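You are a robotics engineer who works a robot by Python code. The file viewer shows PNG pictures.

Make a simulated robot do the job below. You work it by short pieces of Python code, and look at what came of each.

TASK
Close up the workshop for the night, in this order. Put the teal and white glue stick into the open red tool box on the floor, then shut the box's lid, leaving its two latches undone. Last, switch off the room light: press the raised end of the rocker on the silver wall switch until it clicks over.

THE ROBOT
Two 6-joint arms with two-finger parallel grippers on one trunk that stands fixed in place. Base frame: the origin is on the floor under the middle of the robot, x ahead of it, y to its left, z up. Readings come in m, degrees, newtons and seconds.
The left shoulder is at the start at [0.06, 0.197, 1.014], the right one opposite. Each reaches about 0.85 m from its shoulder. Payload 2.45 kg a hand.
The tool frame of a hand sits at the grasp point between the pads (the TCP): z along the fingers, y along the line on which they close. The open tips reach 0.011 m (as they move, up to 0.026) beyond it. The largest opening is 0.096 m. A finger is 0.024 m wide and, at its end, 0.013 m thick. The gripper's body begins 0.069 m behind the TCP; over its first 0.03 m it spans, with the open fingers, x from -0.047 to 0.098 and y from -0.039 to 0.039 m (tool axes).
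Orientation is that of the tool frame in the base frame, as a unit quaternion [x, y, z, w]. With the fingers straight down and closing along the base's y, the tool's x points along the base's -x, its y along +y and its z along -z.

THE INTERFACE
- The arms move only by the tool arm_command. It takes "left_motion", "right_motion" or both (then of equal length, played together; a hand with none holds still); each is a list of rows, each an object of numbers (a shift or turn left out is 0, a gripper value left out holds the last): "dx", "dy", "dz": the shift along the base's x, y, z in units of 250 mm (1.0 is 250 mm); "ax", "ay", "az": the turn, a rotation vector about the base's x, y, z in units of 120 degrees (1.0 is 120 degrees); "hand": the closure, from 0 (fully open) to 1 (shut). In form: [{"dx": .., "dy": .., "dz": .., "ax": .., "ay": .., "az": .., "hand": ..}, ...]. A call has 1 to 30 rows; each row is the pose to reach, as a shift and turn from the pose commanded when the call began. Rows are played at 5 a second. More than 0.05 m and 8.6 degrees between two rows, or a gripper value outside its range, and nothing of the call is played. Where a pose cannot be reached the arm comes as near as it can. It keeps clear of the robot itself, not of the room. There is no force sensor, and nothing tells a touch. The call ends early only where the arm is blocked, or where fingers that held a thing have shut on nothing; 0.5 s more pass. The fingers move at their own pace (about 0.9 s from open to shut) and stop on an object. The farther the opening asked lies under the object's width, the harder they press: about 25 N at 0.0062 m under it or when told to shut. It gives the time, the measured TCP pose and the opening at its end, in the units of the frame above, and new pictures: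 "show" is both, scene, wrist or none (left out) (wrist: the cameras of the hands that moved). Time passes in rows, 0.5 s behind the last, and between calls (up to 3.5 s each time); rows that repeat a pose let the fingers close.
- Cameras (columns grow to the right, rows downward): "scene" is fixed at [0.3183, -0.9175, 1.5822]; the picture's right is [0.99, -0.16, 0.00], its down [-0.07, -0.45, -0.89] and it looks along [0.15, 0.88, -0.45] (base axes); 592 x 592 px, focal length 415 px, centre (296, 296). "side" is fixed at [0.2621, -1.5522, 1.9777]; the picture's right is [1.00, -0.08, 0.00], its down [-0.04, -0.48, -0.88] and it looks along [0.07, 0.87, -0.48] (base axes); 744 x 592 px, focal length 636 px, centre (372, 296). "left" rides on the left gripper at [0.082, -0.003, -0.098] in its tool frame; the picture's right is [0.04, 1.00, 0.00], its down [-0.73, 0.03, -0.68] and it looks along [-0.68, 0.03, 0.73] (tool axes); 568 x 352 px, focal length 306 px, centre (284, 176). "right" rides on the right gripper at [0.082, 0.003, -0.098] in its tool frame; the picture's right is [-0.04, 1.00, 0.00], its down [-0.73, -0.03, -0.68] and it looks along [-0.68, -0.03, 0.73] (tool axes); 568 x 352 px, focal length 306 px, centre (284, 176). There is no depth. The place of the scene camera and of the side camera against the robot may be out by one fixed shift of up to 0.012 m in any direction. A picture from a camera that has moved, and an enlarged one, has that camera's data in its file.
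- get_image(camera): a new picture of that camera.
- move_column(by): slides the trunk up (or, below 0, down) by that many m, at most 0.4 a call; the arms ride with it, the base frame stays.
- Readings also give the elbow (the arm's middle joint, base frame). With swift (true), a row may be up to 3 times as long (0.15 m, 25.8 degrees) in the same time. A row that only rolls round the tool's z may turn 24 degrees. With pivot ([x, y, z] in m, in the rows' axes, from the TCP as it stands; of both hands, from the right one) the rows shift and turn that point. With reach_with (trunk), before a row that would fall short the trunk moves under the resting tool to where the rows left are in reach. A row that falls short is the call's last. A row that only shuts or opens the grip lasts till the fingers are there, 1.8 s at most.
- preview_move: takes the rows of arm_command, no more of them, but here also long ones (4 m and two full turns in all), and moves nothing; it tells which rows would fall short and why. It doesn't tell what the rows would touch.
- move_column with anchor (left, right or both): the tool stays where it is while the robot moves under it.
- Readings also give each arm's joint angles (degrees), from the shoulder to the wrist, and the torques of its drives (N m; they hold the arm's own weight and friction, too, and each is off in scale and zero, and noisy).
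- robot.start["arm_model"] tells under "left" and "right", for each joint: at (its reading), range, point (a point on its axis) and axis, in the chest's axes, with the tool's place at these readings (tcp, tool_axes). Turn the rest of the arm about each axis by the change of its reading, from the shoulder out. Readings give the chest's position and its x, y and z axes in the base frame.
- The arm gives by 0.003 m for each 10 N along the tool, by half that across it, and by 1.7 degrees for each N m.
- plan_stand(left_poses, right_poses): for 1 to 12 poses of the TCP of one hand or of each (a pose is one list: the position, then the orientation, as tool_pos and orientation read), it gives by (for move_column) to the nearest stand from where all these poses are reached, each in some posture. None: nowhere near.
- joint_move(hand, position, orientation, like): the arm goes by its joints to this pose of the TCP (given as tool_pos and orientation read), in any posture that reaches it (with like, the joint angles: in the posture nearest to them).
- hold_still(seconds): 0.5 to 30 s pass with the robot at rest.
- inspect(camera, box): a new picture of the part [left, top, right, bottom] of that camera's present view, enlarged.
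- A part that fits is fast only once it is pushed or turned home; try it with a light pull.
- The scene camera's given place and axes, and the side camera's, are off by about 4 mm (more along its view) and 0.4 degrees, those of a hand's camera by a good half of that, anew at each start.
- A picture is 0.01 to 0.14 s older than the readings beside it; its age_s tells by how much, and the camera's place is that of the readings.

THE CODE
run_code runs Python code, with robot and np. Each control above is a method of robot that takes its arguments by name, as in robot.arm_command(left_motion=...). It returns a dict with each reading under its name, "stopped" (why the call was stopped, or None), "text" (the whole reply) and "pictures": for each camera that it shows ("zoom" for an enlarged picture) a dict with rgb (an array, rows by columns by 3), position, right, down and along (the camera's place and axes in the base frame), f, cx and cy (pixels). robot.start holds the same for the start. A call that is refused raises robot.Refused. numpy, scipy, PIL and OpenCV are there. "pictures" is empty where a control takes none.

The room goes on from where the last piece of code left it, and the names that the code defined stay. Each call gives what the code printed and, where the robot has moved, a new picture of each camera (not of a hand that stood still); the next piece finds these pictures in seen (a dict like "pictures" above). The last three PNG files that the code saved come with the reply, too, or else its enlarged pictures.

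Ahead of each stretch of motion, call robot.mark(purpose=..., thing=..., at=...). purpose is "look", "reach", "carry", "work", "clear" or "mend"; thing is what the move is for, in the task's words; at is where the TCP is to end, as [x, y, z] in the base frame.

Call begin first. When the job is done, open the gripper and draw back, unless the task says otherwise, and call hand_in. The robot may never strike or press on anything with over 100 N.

Request:
begin()

```text
The code runs in /workdir/runs/start0.
time: 0.0
left_tool_pos: [0.4156, 0.1977, 1.2525]
left_orientation: [0.001, 1.0, 0.0, 0.0]
left_gripper_width: 0.0963
left_joint angles: [-24.1, 16.2, 0.0, 55.6, -20.2, 115.2, 16.5]
left_joint torques: [-4.1, -7.59, 0.19, -4.82, 0.03, 0.04, -0.03]
left_elbow: [0.1779, 0.2556, 1.3243]
right_tool_pos: [0.5243, -0.1969, 1.0804]
right_orientation: [0.001, 1.0, 0.0, 0.0]
right_gripper_width: 0.096
right_joint angles: [-12.1, 27.6, 0.0, 71.0, -19.6, 86.0, 14.3]
right_joint torques: [-4.61, -9.76, -0.67, -4.07, 0.02, 0.14, 0.04]
right_elbow: [0.2437, -0.2549, 1.2911]
trunk travel left (down, up): [-0.489, 0.101]
chest position: [0.0008, -0.0003, 1.0127]
chest axes: [[1.0, 0.0, -0.0006], [0.0, 1.0, 0.0], [0.0006, 0.0, 1.0]]
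at 0 s; pictures: scene, right, left, side
```

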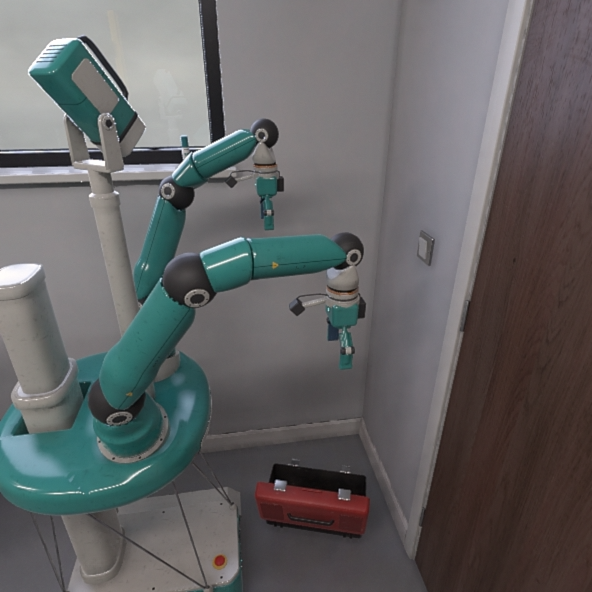

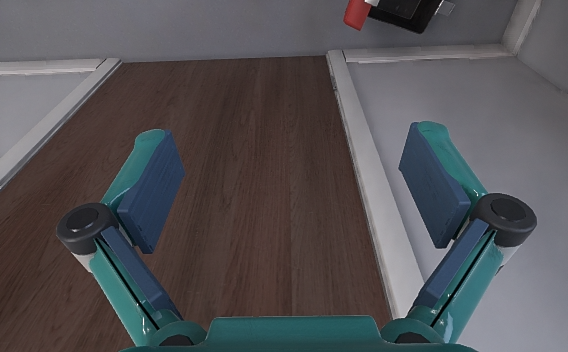

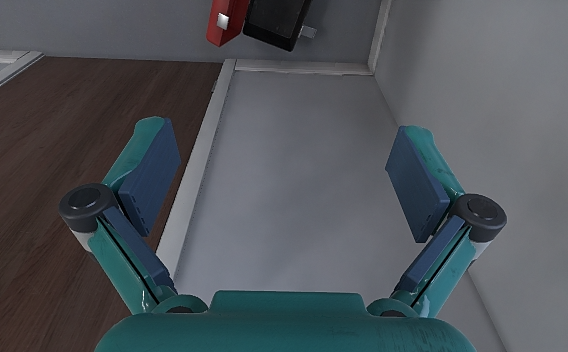

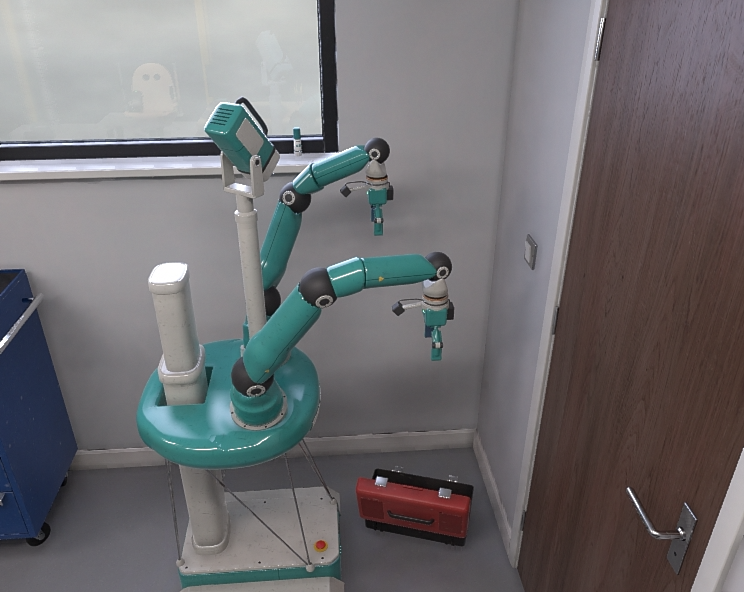

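```python
import json
from PIL import Image
S=robot.start
print(S.keys())
print(json.dumps(S['arm_model'],indent=0,default=str)[:5000])
for k,v in S['pictures'].items():
    print(k,{a:b for a,b in v.items() if a!='rgb'})
Z={}
def zoom(cam,box,name=None):
    r=robot.inspect(camera=cam,box=box)
    p=r['pictures']['zoom']
    if name: 
        Z[name]=p
        Image.fromarray(p['rgb']).save(name+'.png')
    print(name,p['rgb'].shape,{a:b for a,b in p.items() if a!='rgb'})
    return p
zoom('scene',[135,110,235,210],'g1');zoom('side',[245,95,345,195],'g2');
```

```text
dict_keys(['stopped', 'text', 'time', 'left_tool_pos', 'left_orientation', 'left_gripper_width', 'left_joint angles', 'left_joint torques', 'left_elbow', 'right_tool_pos', 'right_orientation', 'right_gripper_width', 'right_joint angles', 'right_joint torques', 'right_elbow', 'trunk travel left (down, up)', 'chest position', 'chest axes', 'pictures', 'arm_model'])
{
"left": {
"at": [
-24.13,
16.24,
0.0,
55.58,
-20.21,
115.21,
16.51
],
"range": [
[
-129.0,
129.0
],
[
-84.0,
118.0
],
[
0.0,
0.0
],
[
2.0,
147.0
],
[
-164.0,
164.0
],
[
-115.0,
115.0
],
[
-172.0,
172.0
]
],
"point": [
[
0.0595,
0.143,
-0.147
],
[
0.0594,
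0.1972,
0.0015
],
[
0.085,
0.2195,
0.0961
],
[
0.1758,
0.255,
0.3121
],
[
0.2448,
0.2473,
0.3812
],
[
0.4129,
0.1973,
0.464
],
[
0.4129,
0.1972,
0.394
]
],
"axis": [
[
-0.0005,
0.3429,
0.9394
],
[
0.409,
0.8573,
-0.3127
],
[
0.0,
0.0,
0.0
],
[
0.409,
0.8573,
-0.3127
],
[
-0.8668,
0.2578,
-0.4268
],
[
0.2852,
0.9585,
-0.0003
],
[
-0.0008,
0.0005,
1.0
]
],
"slides": [
false,
false,
false,
false,
false,
false,
false
],
"tcp": [
0.4131,
0.1971,
0.2424
],
"tool_axes": [
[
-1.0,
0.001,
-0.0008
],
[
0.001,
1.0,
-0.0005
],
[
0.0008,
-0.0005,
-1.0
]
]
},
"right": {
"at": [
-12.11,
27.58,
0.0,
71.02,
-19.61,
86.02,
14.28
],
"range": [
[
-129.0,
129.0
],
[
-84.0,
118.0
],
[
0.0,
0.0
],
[
2.0,
147.0
],
[
-164.0,
164.0
],
[
-115.0,
115.0
],
[
-172.0,
172.0
]
],
"point": [
[
0.0595,
-0.143,
-0.147
],
[
0.0594,
-0.1972,
0.0015
],
[
0.1048,
-0.2186,
0.0885
],
[
0.2416,
-0.2566,
0.2784
],
[
0.335,
-0.2451,
0.3054
],
[
0.5225,
-0.1973,
0.2921
],
[
0.5225,
-0.1973,
0.2221
]
],
"axis": [
[
0.0005,
0.3429,
-0.9394
],
[
-0.2101,
0.9185,
0.3351
],
[
0.0,
0.0,
0.0
],
[
-0.2101,
0.9185,
0.3351
],
[
0.9668,
0.2462,
-0.0688
],
[
-0.2468,
0.9691,
0.0003
],
[
0.0005,
0.0005,
-1.0
]
],
"slides": [
false,
false,
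false,
false,
false,
false,
false
],
"tcp": [
0.5226,
-0.1972,
0.0705
],
"tool_axes": [
[
-1.0,
0.0,
-0.0005
],
[
0.0,
1.0,
0.0005
],
[
0.0005,
0.0005,
-1.0
]
]
}
}
scene {'position': array([ 0.3183, -0.9175,  1.5822]), 'right': array([ 0.9865, -0.1635,  0.    ]), 'down': array([-0.0741, -0.4469, -0.8915]), 'along': array([ 0.1458,  0.8795, -0.453 ]), 'f': 415.0, 'cx': 296.0, 'cy': 296.0, 'age_s': 0.045}
right {'position': array([ 0.443 , -0.1949,  1.1781]), 'right': array([4.020e-02, 9.992e-01, 7.000e-04]), 'down': array([ 0.7347, -0.0301,  0.6777]), 'along': array([ 0.6772, -0.0268, -0.7353]), 'f': 306.5, 'cx': 284.0, 'cy': 176.0, 'age_s': 0.026}
left {'position': array([0.332 , 0.1948, 1.3501]), 'right': array([-3.920e-02,  9.992e-01,  1.000e-04]), 'down': array([0.7331, 0.0287, 0.6795]), 'along': array([ 0.679 ,  0.0267, -0.7337]), 'f': 306.5, 'cx': 284.0, 'cy': 176.0, 'age_s': 0.02}
side {'position': array([ 0.2621, -1.5522,  1.9777]), 'right': array([ 0.9966, -0.0821,  0.    ]), 'down': array([-0.0397, -0.4819, -0.8753]), 'along': array([ 0.0718,  0.8724, -0.4835]), 'f': 635.7, 'cx': 372.0, 'cy': 296.0, 'age_s': 0.048}
g1 (592, 592, 3) {'position': array([ 0.3183, -0.9175,  1.5822]), 'right': array([ 0.9865, -0.1635,  0.    ]), 'down': array([-0.0741, -0.4469, -0.8915]), 'along': array([ 0.1458,  0.8795, -0.453 ]), 'f': 2456.8, 'cx': 953.1, 'cy': 1101.1, 'age_s': 0.045}
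g2 (592, 744, 3) {'position': array([ 0.2621, -1.5522,  1.9777]), 'right': array([ 0.9966, -0.0821,  0.    ]), 'down': array([-0.0397, -0.4819, -0.8753]), 'along': array([ 0.0718,  0.8724, -0.4835]), 'f': 3763.3, 'cx': 827.8, 'cy': 1189.9, 'age_s': 0.048}
at 0 s; pictures: g1.png, g2.png
```

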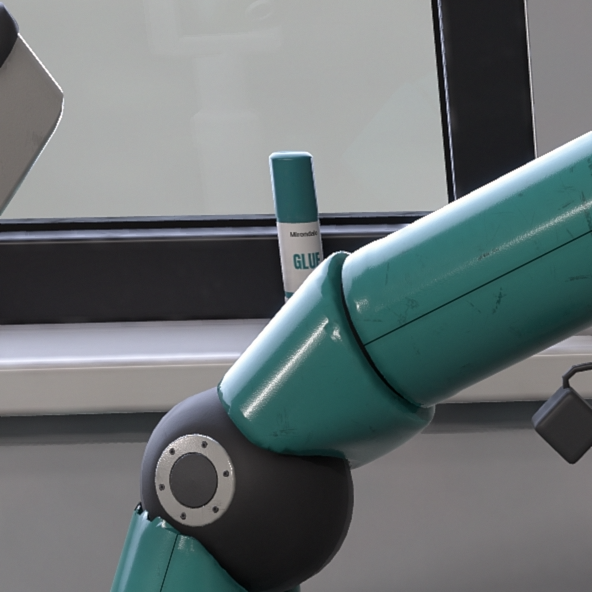

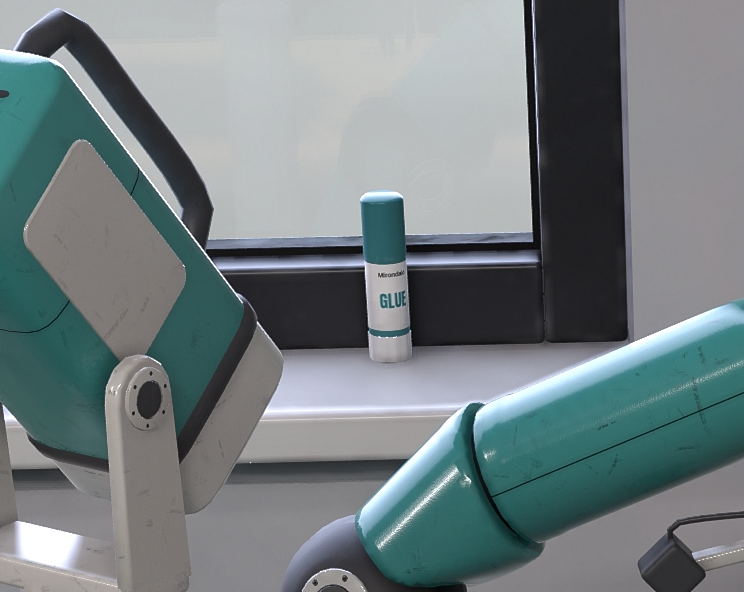

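```python
zoom('scene',[245,430,385,570],'b1');zoom('side',[340,440,500,570],'b2');zoom('left',[190,0,340,90],'b3');
```

```text
b1 (592, 592, 3) {'position': array([ 0.3183, -0.9175,  1.5822]), 'right': array([ 0.9865, -0.1635,  0.    ]), 'down': array([-0.0741, -0.4469, -0.8915]), 'along': array([ 0.1458,  0.8795, -0.453 ]), 'f': 1754.9, 'cx': 215.7, 'cy': -566.6, 'age_s': 0.045}
b2 (592, 744, 3) {'position': array([ 0.2621, -1.5522,  1.9777]), 'right': array([ 0.9966, -0.0821,  0.    ]), 'down': array([-0.0397, -0.4819, -0.8753]), 'along': array([ 0.0718,  0.8724, -0.4835]), 'f': 2894.8, 'cx': 153.4, 'cy': -655.8, 'age_s': 0.048}
b3 (352, 568, 3) {'position': array([0.332 , 0.1948, 1.3501]), 'right': array([-3.920e-02,  9.992e-01,  1.000e-04]), 'down': array([0.7331, 0.0287, 0.6795]), 'along': array([ 0.679 ,  0.0267, -0.7337]), 'f': 1160.5, 'cx': 355.9, 'cy': 666.5, 'age_s': 0.02}
at 0 s; pictures: b1.png, b2.png, b3.png
```

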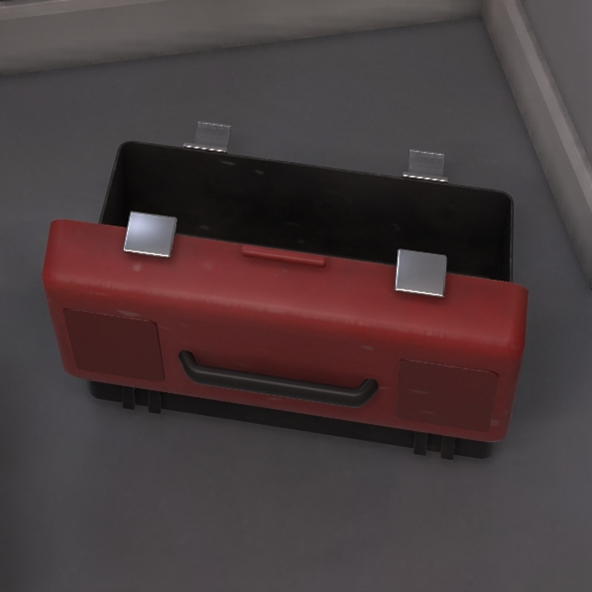

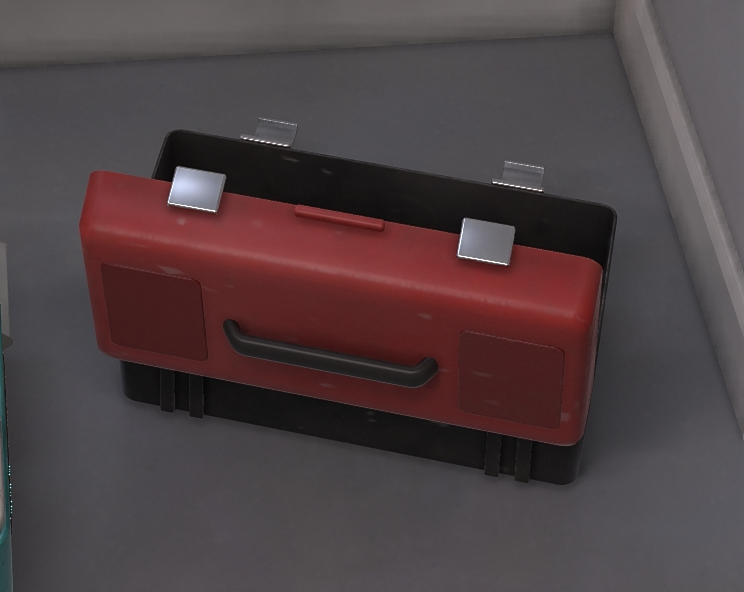

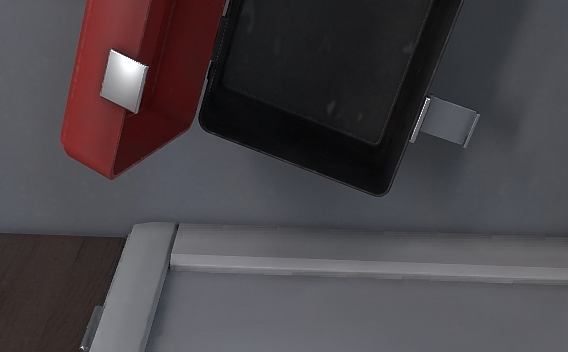

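```python
zoom('scene',[396,218,456,278],'s1');zoom('side',[495,221,565,281],'s2');zoom('right',[330,0,480,90],'b4');
```

```text
s1 (592, 592, 3) {'position': array([ 0.3183, -0.9175,  1.5822]), 'right': array([ 0.9865, -0.1635,  0.    ]), 'down': array([-0.0741, -0.4469, -0.8915]), 'along': array([ 0.1458,  0.8795, -0.453 ]), 'f': 4094.7, 'cx': -986.7, 'cy': 769.6, 'age_s': 0.045}
s2 (592, 744, 3) {'position': array([ 0.2621, -1.5522,  1.9777]), 'right': array([ 0.9966, -0.0821,  0.    ]), 'down': array([-0.0397, -0.4819, -0.8753]), 'along': array([ 0.0718,  0.8724, -0.4835]), 'f': 6272.1, 'cx': -1186.9, 'cy': 740.0, 'age_s': 0.048}
b4 (352, 568, 3) {'position': array([ 0.443 , -0.1949,  1.1781]), 'right': array([4.020e-02, 9.992e-01, 7.000e-04]), 'down': array([ 0.7347, -0.0301,  0.6777]), 'along': array([ 0.6772, -0.0268, -0.7353]), 'f': 1160.5, 'cx': -174.2, 'cy': 666.5, 'age_s': 0.026}
at 0 s; pictures: s1.png, s2.png, b4.png
```

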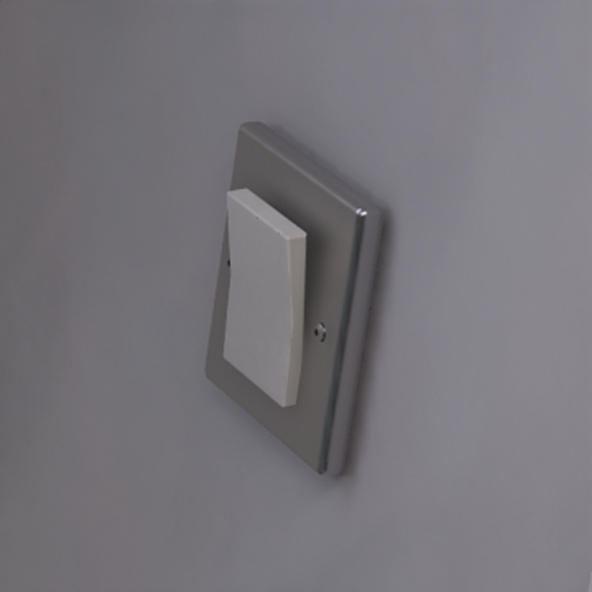

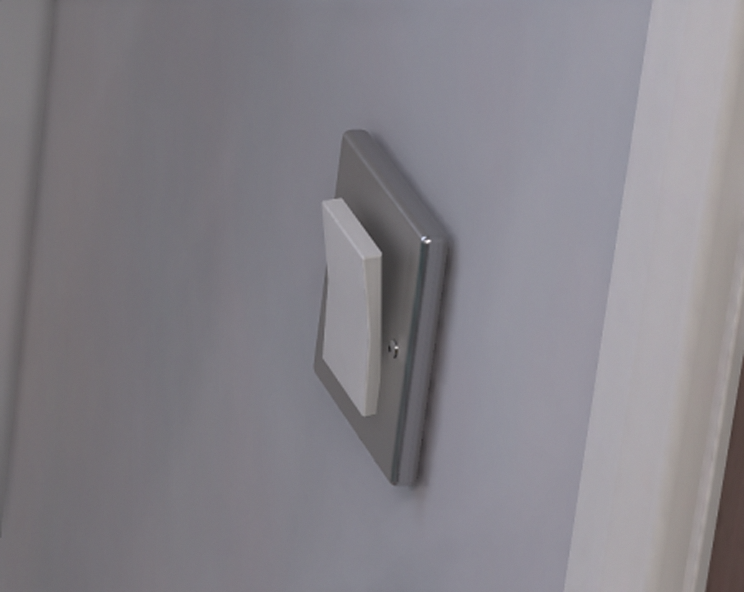

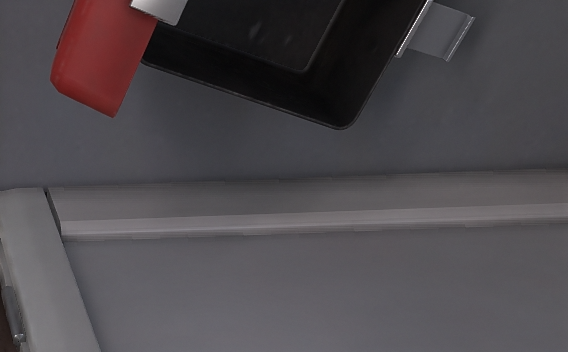

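```python
P0=S['pictures']
def ray(p,u,v):
    d=np.array(p['along'])+np.array(p['right'])*(u-p['cx'])/p['f']+np.array(p['down'])*(v-p['cy'])/p['f']
    return np.array(p['position']),d/np.linalg.norm(d)
def proj(p,X):
    d=np.array(X)-np.array(p['position']); z=d@p['along']
    return np.array([p['cx']+p['f']*(d@p['right'])/z,p['cy']+p['f']*(d@p['down'])/z])
def tri(*obs):
    A=np.zeros((3,3));b=np.zeros(3)
    for p,u,v in obs:
        o,d=ray(p,u,v);M=np.eye(3)-np.outer(d,d);A+=M;b+=M@o
    X=np.linalg.solve(A,b)
    res=[np.linalg.norm(np.cross(X-ray(p,u,v)[0],ray(p,u,v)[1])) for p,u,v in obs]
    return X.round(4),np.round(res,4)
def onp(p,u,v,ax,val):
    o,d=ray(p,u,v);return (o+d*(val-o[ax])/d[ax]).round(4)
print('glue top',tri((Z['g1'],291,155),(Z['g2'],382,196)))
print('glue capline',tri((Z['g1'],299,222),(Z['g2'],385,264)))
print('frame corner glass',tri((Z['g1'],447,211),(Z['g2'],532,233)))
print('sw top near',tri((Z['s1'],289,239),(Z['s2'],364,261)))
print('sw top far',tri((Z['s1'],227,193),(Z['s2'],322,202)))
print('sw bot near',tri((Z['s1'],284,406),(Z['s2'],365,416)))
print('sw bot far',tri((Z['s1'],224,357),(Z['s2'],323,357)))
print('screw',tri((Z['s1'],320,332),(Z['s2'],393,349)))
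print('room corner',tri((Z['b1'],482,17),(Z['b2'],614,33)), onp(Z['b1'],482,17,2,0),onp(Z['b2'],614,33,2,0))
print('floor left wall',onp(Z['b1'],0,75,2,0),onp(Z['b2'],0,70,2,0),onp(P0['side'],75,470,2,0))
print('floor front wall',onp(Z['b1'],590,289,2,0),onp(Z['b2'],743,436,2,0),onp(Z['b3'],178,223,2,0),onp(Z['b3'],567,237,2,0),onp(Z['b4'],50,187,2,0),onp(Z['b4'],567,169,2,0))
print('latch plate R: ',tri((Z['b1'],447,255),(Z['b2'],515,225),(Z['b3'],137,114),(Z['b4'],176,26)))
print('latch plate R: ',tri((Z['b1'],444,295),(Z['b2'],510,264),(Z['b3'],101,95),(Z['b4'],131,5)))
print('latch plate R: ',tri((Z['b1'],398,250),(Z['b2'],462,217),(Z['b3'],148,66)))
print('latch plate R: ',tri((Z['b1'],396,289),(Z['b2'],458,257),(Z['b3'],112,49)))
print('latch plate L: ',tri((Z['b1'],130,212),(Z['b2'],176,166)),tri((Z['b1'],177,216),(Z['b2'],226,174)),tri((Z['b1'],124,249),(Z['b2'],168,204)),tri((Z['b1'],171,255),(Z['b2'],218,211)))
print('rim front R corner',tri((Z['b1'],510,194),(Z['b2'],614,208),(Z['b3'],384,194),(Z['b4'],346,128)))
print('rim front L corner',tri((Z['b1'],123,143),(Z['b2'],170,131)))
print('rim back R',tri((Z['b3'],203,129),(Z['b4'],140,60)))
print('latch R tip',tri((Z['b1'],445,154),(Z['b2'],545,165),(Z['b3'],465,148),(Z['b4'],447,61)))
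print('latch R hinge',tri((Z['b1'],447,180),(Z['b2'],543,191),(Z['b3'],411,142),(Z['b4'],397,56)))
print('lid corner R',tri((Z['b1'],526,288),(Z['b2'],600,263),(Z['b3'],112,179),(Z['b4'],113,117)))
```

```text
glue top (array([0.1846, 0.6683, 1.423 ]), array([0.0013, 0.0013]))
glue capline (array([0.1853, 0.6545, 1.387 ]), array([0.002, 0.002]))
frame corner glass (array([0.2708, 0.7323, 1.3826]), array([0.0006, 0.0006]))
sw top near (array([0.8853, 0.1701, 1.1692]), array([0.0012, 0.0012]))
sw top far (array([0.8859, 0.2157, 1.1685]), array([0.0015, 0.0015]))
sw bot near (array([0.893 , 0.1726, 1.1143]), array([0.0013, 0.0013]))
sw bot far (array([0.8924, 0.2151, 1.1144]), array([0.0016, 0.0016]))
screw (array([0.8953, 0.1619, 1.1424]), array([0.0015, 0.0015]))
room corner (array([0.8903, 0.5701, 0.0047]), array([0.0019, 0.0019])) [0.8901 0.5731 0.    ] [0.8937 0.5767 0.    ]
floor left wall [0.3131 0.5779 0.    ] [0.2875 0.5745 0.    ] [-0.8447  0.578   0.    ]
floor front wall [0.8888 0.1996 0.    ] [ 0.8936  0.0859 -0.    ] [0.8822 0.008  0.    ] [0.8809 0.4659 0.    ] [0.8856 0.0124 0.    ] [0.8887 0.5224 0.    ]
latch plate R:  (array([0.6649, 0.0261, 0.3211]), array([0.0043, 0.0042, 0.0048, 0.0049]))
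latch plate R:  (array([ 0.6543, -0.0039,  0.3125]), array([0.0041, 0.0056, 0.0055, 0.0057]))
latch plate R:  (array([0.6273, 0.036 , 0.3213]), array([0.0028, 0.0036, 0.0044]))
latch plate R:  (array([0.6187, 0.0064, 0.312 ]), array([0.0019, 0.0036, 0.0049]))
latch plate L:  (array([0.4136, 0.0879, 0.3443]), array([0.0009, 0.0009])) (array([0.4522, 0.0836, 0.3369]), array([0.0007, 0.0007])) (array([0.406 , 0.0706, 0.3224]), array([0.0009, 0.0009])) (array([0.4428, 0.0528, 0.33  ]), array([0.0008, 0.0008]))
rim front R corner (array([0.8071, 0.2458, 0.1035]), array([0.0043, 0.0049, 0.0068, 0.0048]))
rim front L corner (array([0.4324, 0.3439, 0.1316]), array([0.0005, 0.0005]))
rim back R (array([0.7367, 0.0564, 0.1221]), array([0.0011, 0.0011]))
latch R tip (array([0.7655, 0.3304, 0.0736]), array([0.0054, 0.0051, 0.0059, 0.0063]))
latch R hinge (array([0.75  , 0.2712, 0.105 ]), array([0.0036, 0.004 , 0.0052, 0.0065]))
lid corner R (array([ 0.7251, -0.0039,  0.3062]), array([0.0035, 0.0047, 0.0046, 0.0034]))
at 0 s; pictures: none, as the robot has not moved
```

```python
zoom('scene',[205,110,330,235],'c1');zoom('side',[300,125,450,245],'c2');zoom('scene',[270,225,420,375],'c3');
```

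```text
c1 (592, 592, 3) {'position': array([ 0.3183, -0.9175,  1.5822]), 'right': array([ 0.9865, -0.1635,  0.    ]), 'down': array([-0.0741, -0.4469, -0.8915]), 'along': array([ 0.1458,  0.8795, -0.453 ]), 'f': 1965.5, 'cx': 431.0, 'cy': 880.9, 'age_s': 0.045}
c2 (592, 744, 3) {'position': array([ 0.2621, -1.5522,  1.9777]), 'right': array([ 0.9966, -0.0821,  0.    ]), 'down': array([-0.0397, -0.4819, -0.8753]), 'along': array([ 0.0718,  0.8724, -0.4835]), 'f': 3136.0, 'cx': 357.2, 'cy': 843.6, 'age_s': 0.048}
c3 (592, 592, 3) {'position': array([ 0.3183, -0.9175,  1.5822]), 'right': array([ 0.9865, -0.1635,  0.    ]), 'down': array([-0.0741, -0.4469, -0.8915]), 'along': array([ 0.1458,  0.8795, -0.453 ]), 'f': 1637.9, 'cx': 102.6, 'cy': 280.2, 'age_s': 0.045}
at 0 s; pictures: c1.png, c2.png, c3.png
```

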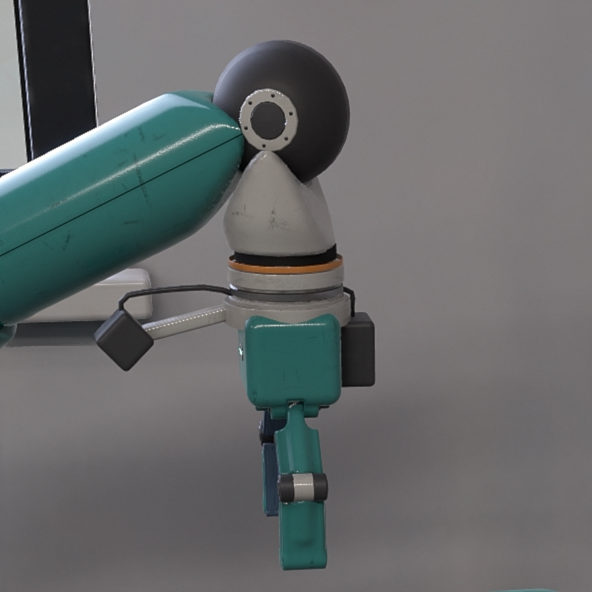

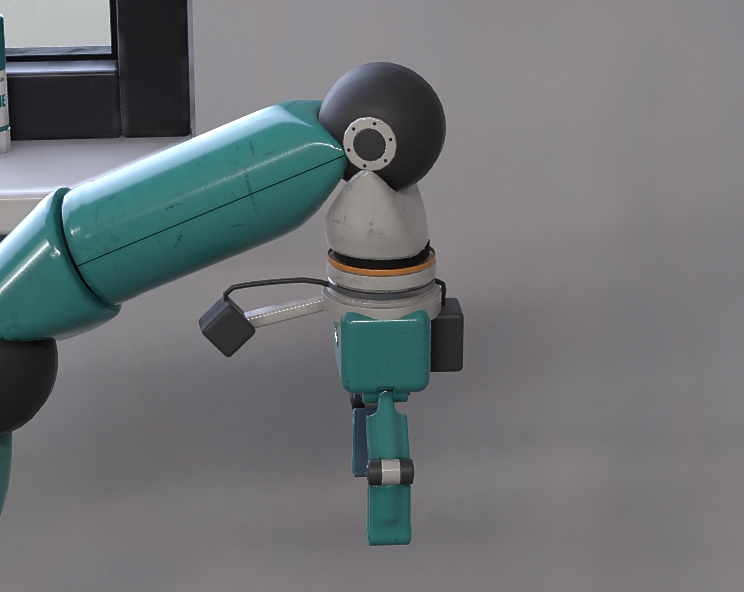

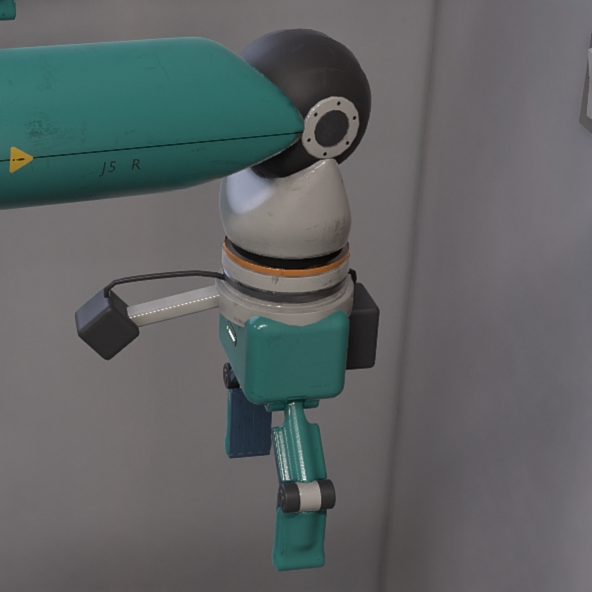

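```python
zoom('side',[350,245,505,368],'c4');zoom('scene',[0,0,260,260],'c5');zoom('side',[0,0,372,296],'c6');
```

```text
c4 (592, 744, 3) {'position': array([ 0.2621, -1.5522,  1.9777]), 'right': array([ 0.9966, -0.0821,  0.    ]), 'down': array([-0.0397, -0.4819, -0.8753]), 'along': array([ 0.0718,  0.8724, -0.4835]), 'f': 3051.3, 'cx': 105.6, 'cy': 245.6, 'age_s': 0.048}
c5 (592, 592, 3) {'position': array([ 0.3183, -0.9175,  1.5822]), 'right': array([ 0.9865, -0.1635,  0.    ]), 'down': array([-0.0741, -0.4469, -0.8915]), 'along': array([ 0.1458,  0.8795, -0.453 ]), 'f': 944.9, 'cx': 674.0, 'cy': 674.0, 'age_s': 0.045}
c6 (592, 744, 3) {'position': array([ 0.2621, -1.5522,  1.9777]), 'right': array([ 0.9966, -0.0821,  0.    ]), 'down': array([-0.0397, -0.4819, -0.8753]), 'along': array([ 0.0718,  0.8724, -0.4835]), 'f': 1271.4, 'cx': 744.0, 'cy': 592.0, 'age_s': 0.048}
at 0 s; pictures: c4.png, c5.png, c6.png
```

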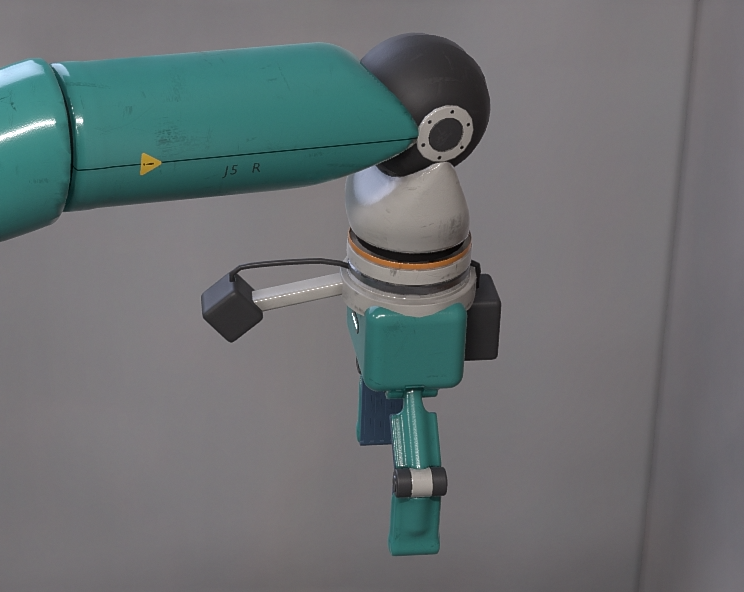

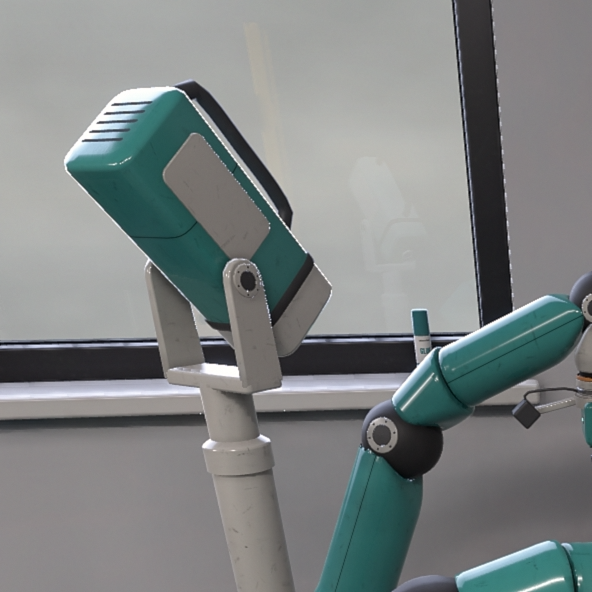

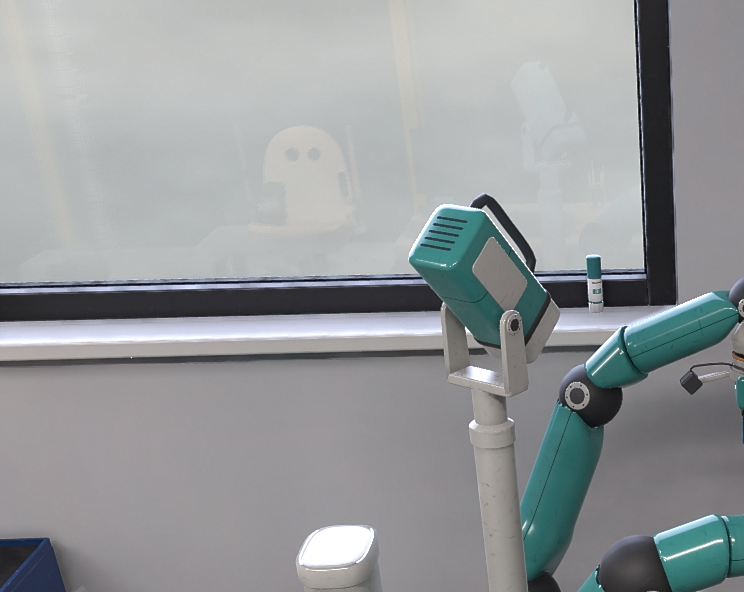

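```python
from scipy.spatial.transform import Rotation as R, Slerp
from scipy.optimize import least_squares
camof={'g1':'scene','b1':'scene','s1':'scene','c1':'scene','c3':'scene','c5':'scene','g2':'side','b2':'side','s2':'side','c2':'side','c4':'side','c6':'side','b3':'left','b4':'right'}
for k in P0: Z[k+'0']=P0[k]; camof[k+'0']=k
free={
'gtop':[('g1',291,155),('g2',382,196)],
'fcorner':[('g1',447,211),('g2',532,233)],
'sw_tn':[('s1',289,239),('s2',364,261)],'sw_tf':[('s1',227,193),('s2',322,202)],
'sw_bn':[('s1',284,406),('s2',365,416)],'sw_bf':[('s1',224,357),('s2',323,357)],
'screw':[('s1',320,332),('s2',393,349)],
'corner':[('b1',482,17),('b2',614,33),('left0',367.5,63.5),('right0',500.5,43.5)],
'pR1':[('b1',447,255),('b2',515,225),('b3',137,114),('b4',176,26)],
'pR2':[('b1',444,295),('b2',510,264),('b3',101,95),('b4',131,5)],
'pR3':[('b1',398,250),('b2',462,217),('b3',148,66)],
'pR4':[('b1',396,289),('b2',458,257),('b3',112,49)],
'pL1':[('b1',130,212),('b2',176,166)],'pL2':[('b1',177,216),('b2',226,174)],'pL3':[('b1',124,249),('b2',168,204)],'pL4':[('b1',171,255),('b2',218,211)],
'rimFR':[('b1',510,194),('b2',614,208),('b3',384,194),('b4',346,128)],
'rimFL':[('b1',123,143),('b2',170,131)],
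'rimBR':[('b3',203,129),('b4',140,60)],
'latRt':[('b1',445,154),('b2',545,165),('b3',465,148),('b4',447,61)],
'latRh':[('b1',447,180),('b2',543,191),('b3',411,142),('b4',397,56)],
'lidR':[('b1',526,288),('b2',600,263),('b3',112,179),('b4',113,117)],
'bb':[('b3',178,223),('b4',48,187)],
}
names=list(free)
cams=['scene','side','left','right']
def corr(p,c):
    q=dict(p);Rm=R.from_rotvec(c[3:]).as_matrix()
    q['position']=np.array(p['position'])+c[:3]
    for a in('right','down','along'):q[a]=Rm@np.array(p[a])
    return q
Lp=np.array(S['left_tool_pos']);Rp=np.array(S['right_tool_pos'])
def unpack(x):
    C={c:x[6*i:6*i+6].copy() for i,c in enumerate(cams)}
    C['scene'][:3]+=x[24:27];C['side'][:3]+=x[24:27]
    return C
def resid(x):
    C=unpack(x);r=[]
    for i,c in enumerate(cams):
        s=1 if i<2 else .6
        r+=list(x[6*i:6*i+3]/(.003*s))+list(x[6*i+3:6*i+6]/np.radians(.3*s))
    r+=list(x[24:27]/.005)
    d,e,a,b=x[27:31]
    pts={n:x[31+3*i:34+3*i] for i,n in enumerate(names)}
    ZZ={k:corr(Z[k],C[camof[k]]) for k in camof}
    def ob(X,k,u,v,s=1):
        p=ZZ[k];sig=max(1.5,p['f']*0.0005)*s
        r.extend((proj(p,X)-[u,v])/sig)
    for n in names:
        for k,u,v in free[n]: ob(pts[n],k,u,v,3 if n.startswith(('rim','lid')) else 1)
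    X=Lp+[0,0,.2216]-d*np.array([.2852,.9585,0]);ob(X,'c1',268.5,120.5);ob(X,'c2',370.5,144.5)
    X=Rp+[0,0,.2216]-d*np.array([-.2468,.9691,0]);ob(X,'c3',331,128);ob(X,'c4',445.5,133.5)
    X=np.array(S['left_elbow'])-e*np.array([0.409,0.8573,-0.3127]);ob(X,'g1',195,480,2);ob(X,'c6',576,395,1.5)
    X=np.array(S['right_elbow'])-e*np.array([-0.2101,0.9185,0.3351]);ob(X,'scene0',197,298);ob(X,'side0',323.5,298)
    X=Lp+[0,-a,b];ob(X,'c1',303.5,487.5);ob(X,'c2',391,472)
    X=Rp+[0,-a,b];ob(X,'c3',307,496);ob(X,'c4',420.5,482)
    r.append(pts['corner'][2]/.002);r.append(pts['bb'][2]/.002)
    return np.array(r)
x0=np.r_[np.zeros(27),.04,.05,.06,.03,np.concatenate([tri(*[(Z[k],u,v) for k,u,v in free[n]])[0] for n in names])]
sol=least_squares(resid,x0,x_scale=.01)
cov=np.linalg.inv(sol.jac.T@sol.jac);sd=np.sqrt(np.diag(cov))
print(sol.cost,len(sol.fun)-len(x0),sol.x[27:31])
CC=unpack(sol.x)
for c in cams: print(c,CC[c][:3].round(4),np.degrees(CC[c][3:]).round(2))
PT={}
for i,n in enumerate(names):
    PT[n]=sol.x[31+3*i:34+3*i];print(n,PT[n].round(4),sd[31+3*i:34+3*i].round(4))
```

```text
9.742729048781383 77 [0.03388083 0.04211576 0.06054988 0.03708895]
scene [-0.0042  0.0064 -0.0019] [ 0.17 -0.01  0.09]
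side [-0.0023  0.0044 -0.0042] [0.16 0.16 0.03]
left [ 0.0003 -0.0003  0.0002] [-0.03 -0.09 -0.03]
right [ 0.0004 -0.0002 -0.0003] [-0.15  0.02  0.02]
gtop [0.1793 0.6671 1.4268] [0.0015 0.0115 0.0021]
fcorner [0.2649 0.7297 1.3868] [0.0014 0.0131 0.0026]
sw_tn [0.8787 0.1757 1.1704] [0.0034 0.0073 0.0031]
sw_tf [0.8792 0.2207 1.1699] [0.0035 0.0078 0.0032]
sw_bn [0.8866 0.1787 1.1153] [0.0036 0.0076 0.0035]
sw_bf [0.8858 0.2207 1.1156] [0.0037 0.0081 0.0037]
screw [0.8888 0.1678 1.1433] [0.0035 0.0073 0.0033]
corner [ 8.851e-01  5.881e-01 -4.000e-04] [0.003  0.0042 0.002 ]
pR1 [0.6587 0.0246 0.3335] [0.0019 0.0023 0.003 ]
pR2 [ 0.6481 -0.0049  0.3248] [0.0019 0.0023 0.003 ]
pR3 [0.6208 0.0369 0.3326] [0.0019 0.0025 0.003 ]
pR4 [0.6123 0.0076 0.3231] [0.0019 0.0024 0.003 ]
pL1 [0.408  0.1078 0.3334] [0.0021 0.0112 0.0122]
pL2 [0.4469 0.1034 0.3261] [0.0023 0.011  0.0121]
pL3 [0.4003 0.0899 0.3119] [0.002  0.0104 0.0118]
pL4 [0.4374 0.0718 0.3197] [0.0022 0.0101 0.0114]
rimFR [0.7985 0.2407 0.1208] [0.0038 0.0051 0.0075]
rimFL [0.4265 0.3686 0.1176] [0.0056 0.0489 0.051 ]
rimBR [0.7388 0.0545 0.1182] [0.0059 0.0042 0.0172]
latRt [0.7571 0.3243 0.0915] [0.0026 0.0035 0.0045]
latRh [0.7422 0.2663 0.1216] [0.0025 0.0032 0.0042]
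lidR [ 0.7181 -0.0053  0.3194] [0.0028 0.0034 0.0053]
bb [8.849e-01 6.900e-03 1.000e-04] [0.0027 0.003  0.002 ]
at 0 s; pictures: none, as the robot has not moved
```

```python
ZZ={k:corr(Z[k],CC[camof[k]]) for k in camof}
g=PT['gtop']
gb=onp(ZZ['g2'],390.5,357,1,g[1]);print('base',gb)
print('dia',onp(ZZ['g2'],362,230,1,g[1]),onp(ZZ['g2'],405.5,230,1,g[1]))
zs=gb[2]
print('sill front',onp(ZZ['g2'],390,412,2,zs),onp(ZZ['g1'],100,362,2,zs),'frame bottom',onp(ZZ['g2'],450,345,2,zs),onp(ZZ['g1'],100,322,2,zs),onp(ZZ['g2'],630,340,2,zs))
print('reveal edge',onp(ZZ['c2'],191,40,1,.70),onp(ZZ['c2'],198,40,1,.60),onp(ZZ['c1'],92,40,1,.60))
print('sill end',onp(ZZ['c1'],148,280,1,.55),onp(ZZ['c1'],148,318,1,.55))
for nm,k,u,v in [('FL','b1',123,143),('FL','b2',170,131),('F','b1',300,164),('F','b2',400,170),('FR','b1',510,194),('BR','b3',203,129),('latL','b1',184,146),('latL','b1',228,151),('latR','b1',403,175),('latR','b1',447,180),('L','b1',99,221),('L','b2',152,177)]:
    print(nm,onp(ZZ[k],u,v,2,.12))
print('bottom',onp(ZZ['b1'],95,398,2,0),onp(ZZ['b1'],487,458,2,0),onp(ZZ['b2'],127,400,2,0),onp(ZZ['b2'],570,485,2,0))
for nm,a,b in [('handle L',(195,374),(240,345)),('handle R',(357,398),(415,378)),('foot L',(186,357),(231,326)),('foot R',(371,385),(430,364)),('lip L',(243,247),(296,207)),('lip R',(325,258),(384,221))]:
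    print(nm,tri((ZZ['b1'],*a),(ZZ['b2'],*b)))
print('base corner',tri((ZZ['scene0'],219,561),(ZZ['side0'],321,545)))
print('head',tri((ZZ['c5'],247,280),(ZZ['c6'],515,324)),tri((ZZ['c5'],331,287),(ZZ['c6'],560,312)))
```

```text
base [0.1781 0.6671 1.3313]
dia [0.166  0.6671 1.4072] [0.1913 0.6671 1.4066]
sill front [0.18   0.5575 1.3313] [0.0727 0.5563 1.3313] frame bottom [0.2133 0.6891 1.3313] [0.0534 0.6947 1.3313] [0.3214 0.6898 1.3313]
reveal edge [0.3226 0.7    1.3976] [0.3246 0.6    1.4231] [0.3217 0.6    1.4862]
sill end [0.3488 0.55   1.3311] [0.3471 0.55   1.3045]
FL [0.4268 0.3664 0.12  ]
FL [0.4257 0.3664 0.12  ]
F [0.6006 0.3113 0.12  ]
F [0.6222 0.3021 0.12  ]
FR [0.7991 0.242  0.12  ]
BR [0.7388 0.0548 0.12  ]
latL [0.488  0.3526 0.12  ]
latL [0.5314 0.3391 0.12  ]
latR [0.7    0.2814 0.12  ]
latR [0.742  0.2683 0.12  ]
L [0.3928 0.2768 0.12  ]
L [0.4052 0.3121 0.12  ]
bottom [0.375  0.1768 0.    ] [0.7274 0.059  0.    ] [0.3725 0.1764 0.    ] [0.7299 0.0584 0.    ]
handle L (array([0.4526, 0.0441, 0.204 ]), array([0., 0.]))
handle R (array([0.5833, 0.0026, 0.2016]), array([0.0003, 0.0003]))
foot L (array([0.446 , 0.0509, 0.2179]), array([0., 0.]))
foot R (array([0.5944, 0.0019, 0.2166]), array([0.0001, 0.0001]))
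lip L (array([0.4965, 0.0643, 0.3266]), array([0.0001, 0.0001]))
lip R (array([0.5602, 0.0388, 0.3323]), array([0.0002, 0.0002]))
base corner (array([ 0.2025, -0.0802,  0.2275]), array([0.0017, 0.0017]))
head (array([ 0.1055, -0.0329,  1.5203]), array([0.0003, 0.0003])) (array([0.1547, 0.06  , 1.5069]), array([0.0003, 0.0003]))
at 0 s; pictures: none, as the robot has not moved
```

```python
AM=S['arm_model']
def fk(q,side='left',chest=np.array([0.0008,-0.0003,1.0127])):
    m=AM[side];Rm=np.eye(3);t=np.zeros(3);pts=[]
    for i in range(7):
        p=np.array(m['point'][i]);a=np.array(m['axis'][i])
        pts.append(Rm@p+t+chest)
        if np.linalg.norm(a)<.5: continue
        Ri=R.from_rotvec(a/np.linalg.norm(a)*np.radians(q[i]-m['at'][i])).as_matrix()
        t=t+Rm@(p-Ri@p);Rm=Rm@Ri
    return Rm@np.array(m['tcp'])+t+chest,R.from_matrix(Rm@np.array(m['tool_axes']).T),pts
IDX=[0,1,3,4,5,6]
def ik(p,r,q0,side='left',cz=1.0127):
    rg=np.array(AM[side]['range'])[IDX];ch=np.array([.0008,-.0003,cz])
    def f(x):
        q=np.zeros(7);q[IDX]=x;a,b,_=fk(q,side,ch)
        return np.r_[(a-p),(b*r.inv()).as_rotvec()*.2]
    s=least_squares(f,np.clip(np.array(q0)[IDX],rg[:,0]+.01,rg[:,1]-.01),bounds=(rg[:,0],rg[:,1]),xtol=1e-10,ftol=1e-12,gtol=1e-12)
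    q=np.zeros(7);q[IDX]=s.x
    return q,np.linalg.norm(s.fun),fk(q,side,ch)[2]
def rot_zx(z,x):
    z=np.array(z,float);z/=np.linalg.norm(z);x=np.array(x,float);x=x-z*(x@z);x/=np.linalg.norm(x)
    return R.from_matrix(np.c_[x,np.cross(z,x),z])
def bez(P,t):
    P=[np.array(p,float) for p in P]
    while len(P)>1:P=[a*(1-t)+b*t for a,b in zip(P[:-1],P[1:])]
    return P[0]
def ease(n,a=.25):
    t=np.arange(1,n+1)/n;v=1/(1-a)
    return np.where(t<a,v*t*t/(2*a),np.where(t>1-a,1-v*(1-t)**2/(2*a),v*(t-a/2)))
def mkrows(path,p0,r0):
    rows=[];lp,lr=p0,r0;mx=[0,0]
    for p,r,h in path:
        d=(np.array(p)-p0)/.25;a=np.degrees((r*r0.inv()).as_rotvec())/120
        row=dict(dx=d[0],dy=d[1],dz=d[2],ax=a[0],ay=a[1],az=a[2])
        if h is not None: row['hand']=h
        rows.append({k:float(v) for k,v in row.items()})
        mx=[max(mx[0],np.linalg.norm(p-lp)),max(mx[1],np.degrees((r*lr.inv()).magnitude()))];lp,lr=p,r
    print('rows',len(rows),'max step',np.round(mx,3))
    return rows
def check(path,q,cz,every=1):
    for i,(p,r,h) in enumerate(path):
        q,e,pts=ik(p,r,q,cz=cz)
        if i%every==0 or i==len(path)-1:print(i,np.round(p,3),q[IDX].round(0),round(e,4),'el',pts[3].round(2),'wr',pts[5].round(2))
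    return q
cp=np.array(S['left_tool_pos']);cr=R.from_quat(S['left_orientation']);q0=S['left_joint angles']
pit=np.radians(22)
zg=np.array([0,np.cos(pit),-np.sin(pit)]);Rg=rot_zx(zg,[0,0,1])
G=np.array([.1787,.667,1.379])
pre=G-zg*.085
sl=Slerp([0,1],R.concatenate([cr,Rg]))
path1=[(bez([cp,[.42,.33,1.30],[.20,.46,1.44],pre],t),sl(t),0) for t in ease(19)]
q1=check(path1,q0,1.0127)
rows=mkrows(path1,cp,cr)
print(robot.preview_move(left_motion=rows)['text'])
U=np.array([.949,-.316,0]);U/=np.linalg.norm(U);V=np.cross([0,0,1],U);EZ=np.array([0,0,1.])
BC=np.array([.583,.2106,0])
Rpl=rot_zx(-np.cos(pit)*EZ+np.sin(pit)*U,-U)
for cz in(.6127,.524):
    print(ik(BC+[0,0,.035],Rpl,[0,90,0,40,0,20,0],cz=cz)[:2])
```

```text
0 [0.416 0.201 1.254] [-24.  16.  56. -21. 115.  15.] 0.0013 el [0.18 0.26 1.32] wr [0.42 0.2  1.47]
1 [0.415 0.209 1.257] [-23.  16.  56. -22. 115.  13.] 0.0071 el [0.17 0.26 1.32] wr [0.41 0.2  1.47]
2 [0.414 0.224 1.263] [-22.  15.  57. -24. 115.   8.] 0.0164 el [0.17 0.26 1.33] wr [0.41 0.21 1.47]
3 [0.408 0.245 1.273] [-22.  13.  59. -27. 115.   1.] 0.0288 el [0.16 0.27 1.33] wr [0.4  0.22 1.48]
4 [0.398 0.271 1.287] [-21.  10.  61. -32. 115.  -7.] 0.0434 el [0.15 0.28 1.33] wr [0.39 0.23 1.48]
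5 [0.382 0.298 1.302] [-21.   7.  64. -38. 115. -17.] 0.0568 el [0.13 0.28 1.33] wr [0.37 0.24 1.48]
6 [0.363 0.326 1.319] [-20.   4.  66. -45. 115. -28.] 0.0676 el [0.11 0.29 1.33] wr [0.35 0.25 1.49]
7 [0.342 0.353 1.336] [-19.   1.  68. -53. 115. -39.] 0.0749 el [0.1  0.3  1.33] wr [0.34 0.27 1.49]
8 [0.319 0.381 1.352] [-18.  -2.  69. -61. 115. -52.] 0.0774 el [0.08 0.3  1.33] wr [0.32 0.28 1.49]
9 [0.295 0.408 1.368] [-17.  -4.  69. -69. 115. -65.] 0.0742 el [0.07 0.31 1.33] wr [0.3 0.3 1.5]
10 [0.271 0.436 1.382] [-15.  -6.  68. -76. 115. -78.] 0.0649 el [0.06 0.31 1.33] wr [0.29 0.31 1.51]
11 [0.248 0.463 1.395] [-14.  -7.  67. -83. 115. -90.] 0.0497 el [0.05 0.31 1.33] wr [0.27 0.32 1.51]
12 [0.227 0.49  1.405] [ -14.   -9.   65.  -88.  115. -101.] 0.0294 el [0.04 0.32 1.33] wr [0.26 0.33 1.52]
13 [0.208 0.517 1.411] [ -14.  -11.   65.  -93.  115. -110.] 0.0054 el [0.03 0.32 1.33] wr [0.24 0.34 1.53]
14 [0.194 0.543 1.415] [ -11.  -15.   69.  -93.  109. -116.] 0.0 el [0.01 0.32 1.32] wr [0.22 0.35 1.52]
15 [0.185 0.563 1.414] [  -6.  -19.   73.  -91.  101. -120.] 0.0 el [-0.01  0.32  1.32] wr [0.2  0.36 1.51]
16 [0.181 0.577 1.413] [  -0.  -21.   76.  -88.   94. -123.] 0.0 el [-0.03  0.31  1.32] wr [0.19 0.37 1.5 ]
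17 [0.179 0.585 1.411] [   3.  -22.   77.  -86.   89. -124.] 0.0 el [-0.03  0.3   1.32] wr [0.18 0.38 1.5 ]
18 [0.179 0.588 1.411] [   5.  -22.   78.  -86.   87. -125.] 0.0 el [-0.03  0.3   1.32] wr [0.18 0.38 1.49]
rows 19 max step [0.04  7.589]
left hand would fall short: row 2, 3, 4, 5, 6, 7, 8, 9, 10, 11, 12, 13, 14, 15, 16, 17, 18, 19 (row 2: joint 5 at its end (1 is at the shoulder); short by 0.01 m and 3.0 degrees; another posture of the arm reaches the last pose; with reach_with the robot looks for a place from which the rows are in reach)
(array([ 20.48093451,  99.88256966,   0.        ,  55.75265515,
       -83.83650665,   4.00507229,  40.3904396 ]), np.float64(1.8022925477011305e-13))
(array([  16.95117137,   83.37374021,    0.        ,   77.42271797,
       -129.40588474,    7.01006162,   89.42636204]), np.float64(1.475060210010116e-15))
at 0 s; pictures: scene, side
```

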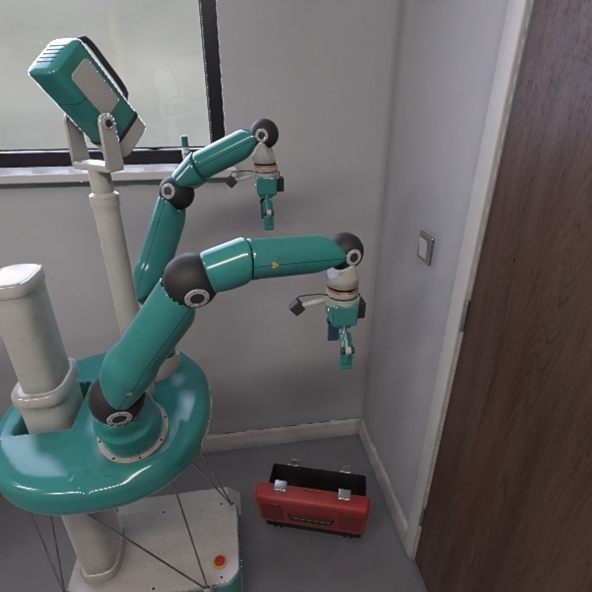

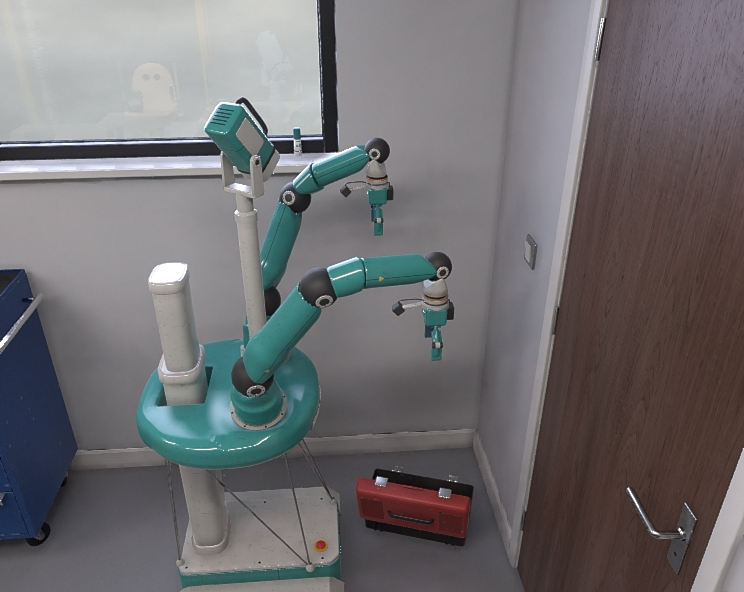

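```python
pit=np.radians(15)
zg=np.array([0,np.cos(pit),-np.sin(pit)]);Rg=rot_zx(zg,[0,0,1])
G=np.array([.1787,.667,1.380])
pre=G-zg*.075
def jpath(pa,ra,qa,pb,rb,qb,ts,cz,hs=None,ctrl=()):
    ch=np.array([.0008,-.0003,cz]);qa=np.array(qa,float);qb=np.array(qb,float)
    a,ar,_=fk(qa,chest=ch);b,br,_=fk(qb,chest=ch)
    ea,eb=pa-a,pb-b;fa,fb=(ra*ar.inv()).as_rotvec(),(rb*br.inv()).as_rotvec()
    out=[]
    for t in ts:
        p,r,_=fk(bez([qa,*ctrl,qb],t),chest=ch)
        out.append((p+ea*(1-t)+eb*t,R.from_rotvec(fa*(1-t)+fb*t)*r,None if hs is None else hs(t)))
    return out
qpre,e,_=ik(pre,Rg,q1);print(qpre,e)
qc,e,_=ik(pre-zg*.09+[.01,0,0],Rg,qpre);print(qc,e)
print(ik(G,Rg,qpre)[:2])
path1=jpath(cp,cr,q0,pre,Rg,qpre,ease(22,.2),1.0127,hs=lambda t:0.25 if t>.4 else 0)
check(path1,q0,1.0127)
rows=mkrows(path1,cp,cr)
print(robot.preview_move(left_motion=rows)['text'])
```

```text
[   9.89764887  -26.26122061    0.           88.85760605  -89.96189656
   78.9011951  -117.00857174] 6.430380911385795e-13
[ -28.16621332  -23.25821021    0.           89.08004326 -107.26716172
  113.13423561 -119.04571649] 3.989620031707636e-13
(array([  38.79176765,  -20.92893208,    0.        ,   84.21007579,
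        -75.41678731,   53.34690494, -119.83156617]), np.float64(7.919992100920855e-15))
0 [0.416 0.201 1.253] [-24.  16.  56. -21. 114.  15.] 0.0 el [0.18 0.26 1.32] wr [0.41 0.2  1.47]
1 [0.417 0.211 1.253] [-23.  15.  57. -22. 114.  13.] 0.0 el [0.17 0.26 1.33] wr [0.41 0.21 1.47]
2 [0.418 0.228 1.254] [-22.  14.  58. -24. 113.   9.] 0.0 el [0.17 0.27 1.33] wr [0.41 0.22 1.48]
3 [0.418 0.252 1.256] [-20.  12.  59. -27. 111.   3.] 0.0 el [0.16 0.27 1.33] wr [0.4  0.23 1.48]
4 [0.416 0.282 1.259] [-18.   9.  61. -31. 109.  -5.] 0.0 el [0.15 0.28 1.33] wr [0.39 0.25 1.48]
5 [0.412 0.312 1.263] [-17.   7.  63. -35. 107. -12.] 0.0 el [0.13 0.29 1.33] wr [0.38 0.27 1.48]
6 [0.406 0.342 1.268] [-15.   5.  65. -39. 105. -20.] 0.0 el [0.12 0.3  1.33] wr [0.37 0.28 1.48]
7 [0.397 0.372 1.273] [-13.   2.  67. -43. 103. -27.] 0.0 el [0.11 0.3  1.33] wr [0.35 0.3  1.48]
8 [0.387 0.4   1.28 ] [-11.  -0.  69. -47. 101. -35.] 0.0 el [0.09 0.31 1.33] wr [0.34 0.31 1.48]
9 [0.374 0.428 1.287] [ -9.  -3.  71. -51.  99. -43.] 0.0 el [0.08 0.31 1.33] wr [0.33 0.32 1.48]
10 [0.36  0.454 1.295] [ -7.  -5.  72. -55.  97. -50.] 0.0 el [0.07 0.31 1.33] wr [0.31 0.33 1.47]
11 [0.344 0.479 1.305] [ -5.  -7.  74. -59.  95. -58.] 0.0 el [0.05 0.31 1.33] wr [0.3  0.34 1.47]
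12 [0.326 0.501 1.314] [ -3. -10.  76. -63.  93. -65.] 0.0 el [0.04 0.31 1.33] wr [0.28 0.35 1.47]
13 [0.307 0.522 1.325] [ -1. -12.  78. -67.  91. -73.] 0.0 el [0.02 0.31 1.33] wr [0.27 0.36 1.47]
14 [0.286 0.541 1.337] [  1. -15.  80. -71.  89. -81.] 0.0 el [0.01 0.31 1.33] wr [0.25 0.37 1.47]
15 [0.265 0.557 1.349] [  3. -17.  82. -75.  87. -88.] 0.0 el [-0.    0.31  1.33] wr [0.24 0.37 1.47]
16 [0.242 0.57  1.362] [  5. -20.  84. -79.  85. -96.] 0.0 el [-0.02  0.3   1.32] wr [0.22 0.37 1.46]
17 [0.22  0.581 1.375] [   6.  -22.   85.  -83.   83. -103.] 0.0 el [-0.03  0.3   1.32] wr [0.21 0.38 1.46]
18 [0.202 0.588 1.385] [   8.  -24.   87.  -86.   81. -109.] 0.0 el [-0.04  0.29  1.32] wr [0.19 0.38 1.46]
19 [0.189 0.592 1.393] [   9.  -25.   88.  -88.   80. -114.] 0.0 el [-0.05  0.29  1.32] wr [0.19 0.38 1.46]
20 [0.181 0.594 1.398] [  10.  -26.   89.  -90.   79. -116.] 0.0 el [-0.05  0.29  1.32] wr [0.18 0.38 1.46]
21 [0.179 0.595 1.399] [  10.  -26.   89.  -90.   79. -117.] 0.0 el [-0.05  0.29  1.32] wr [0.18 0.38 1.46]
rows 22 max step [0.031 8.645]
every row is in reach
at 0 s; pictures: scene, side
```

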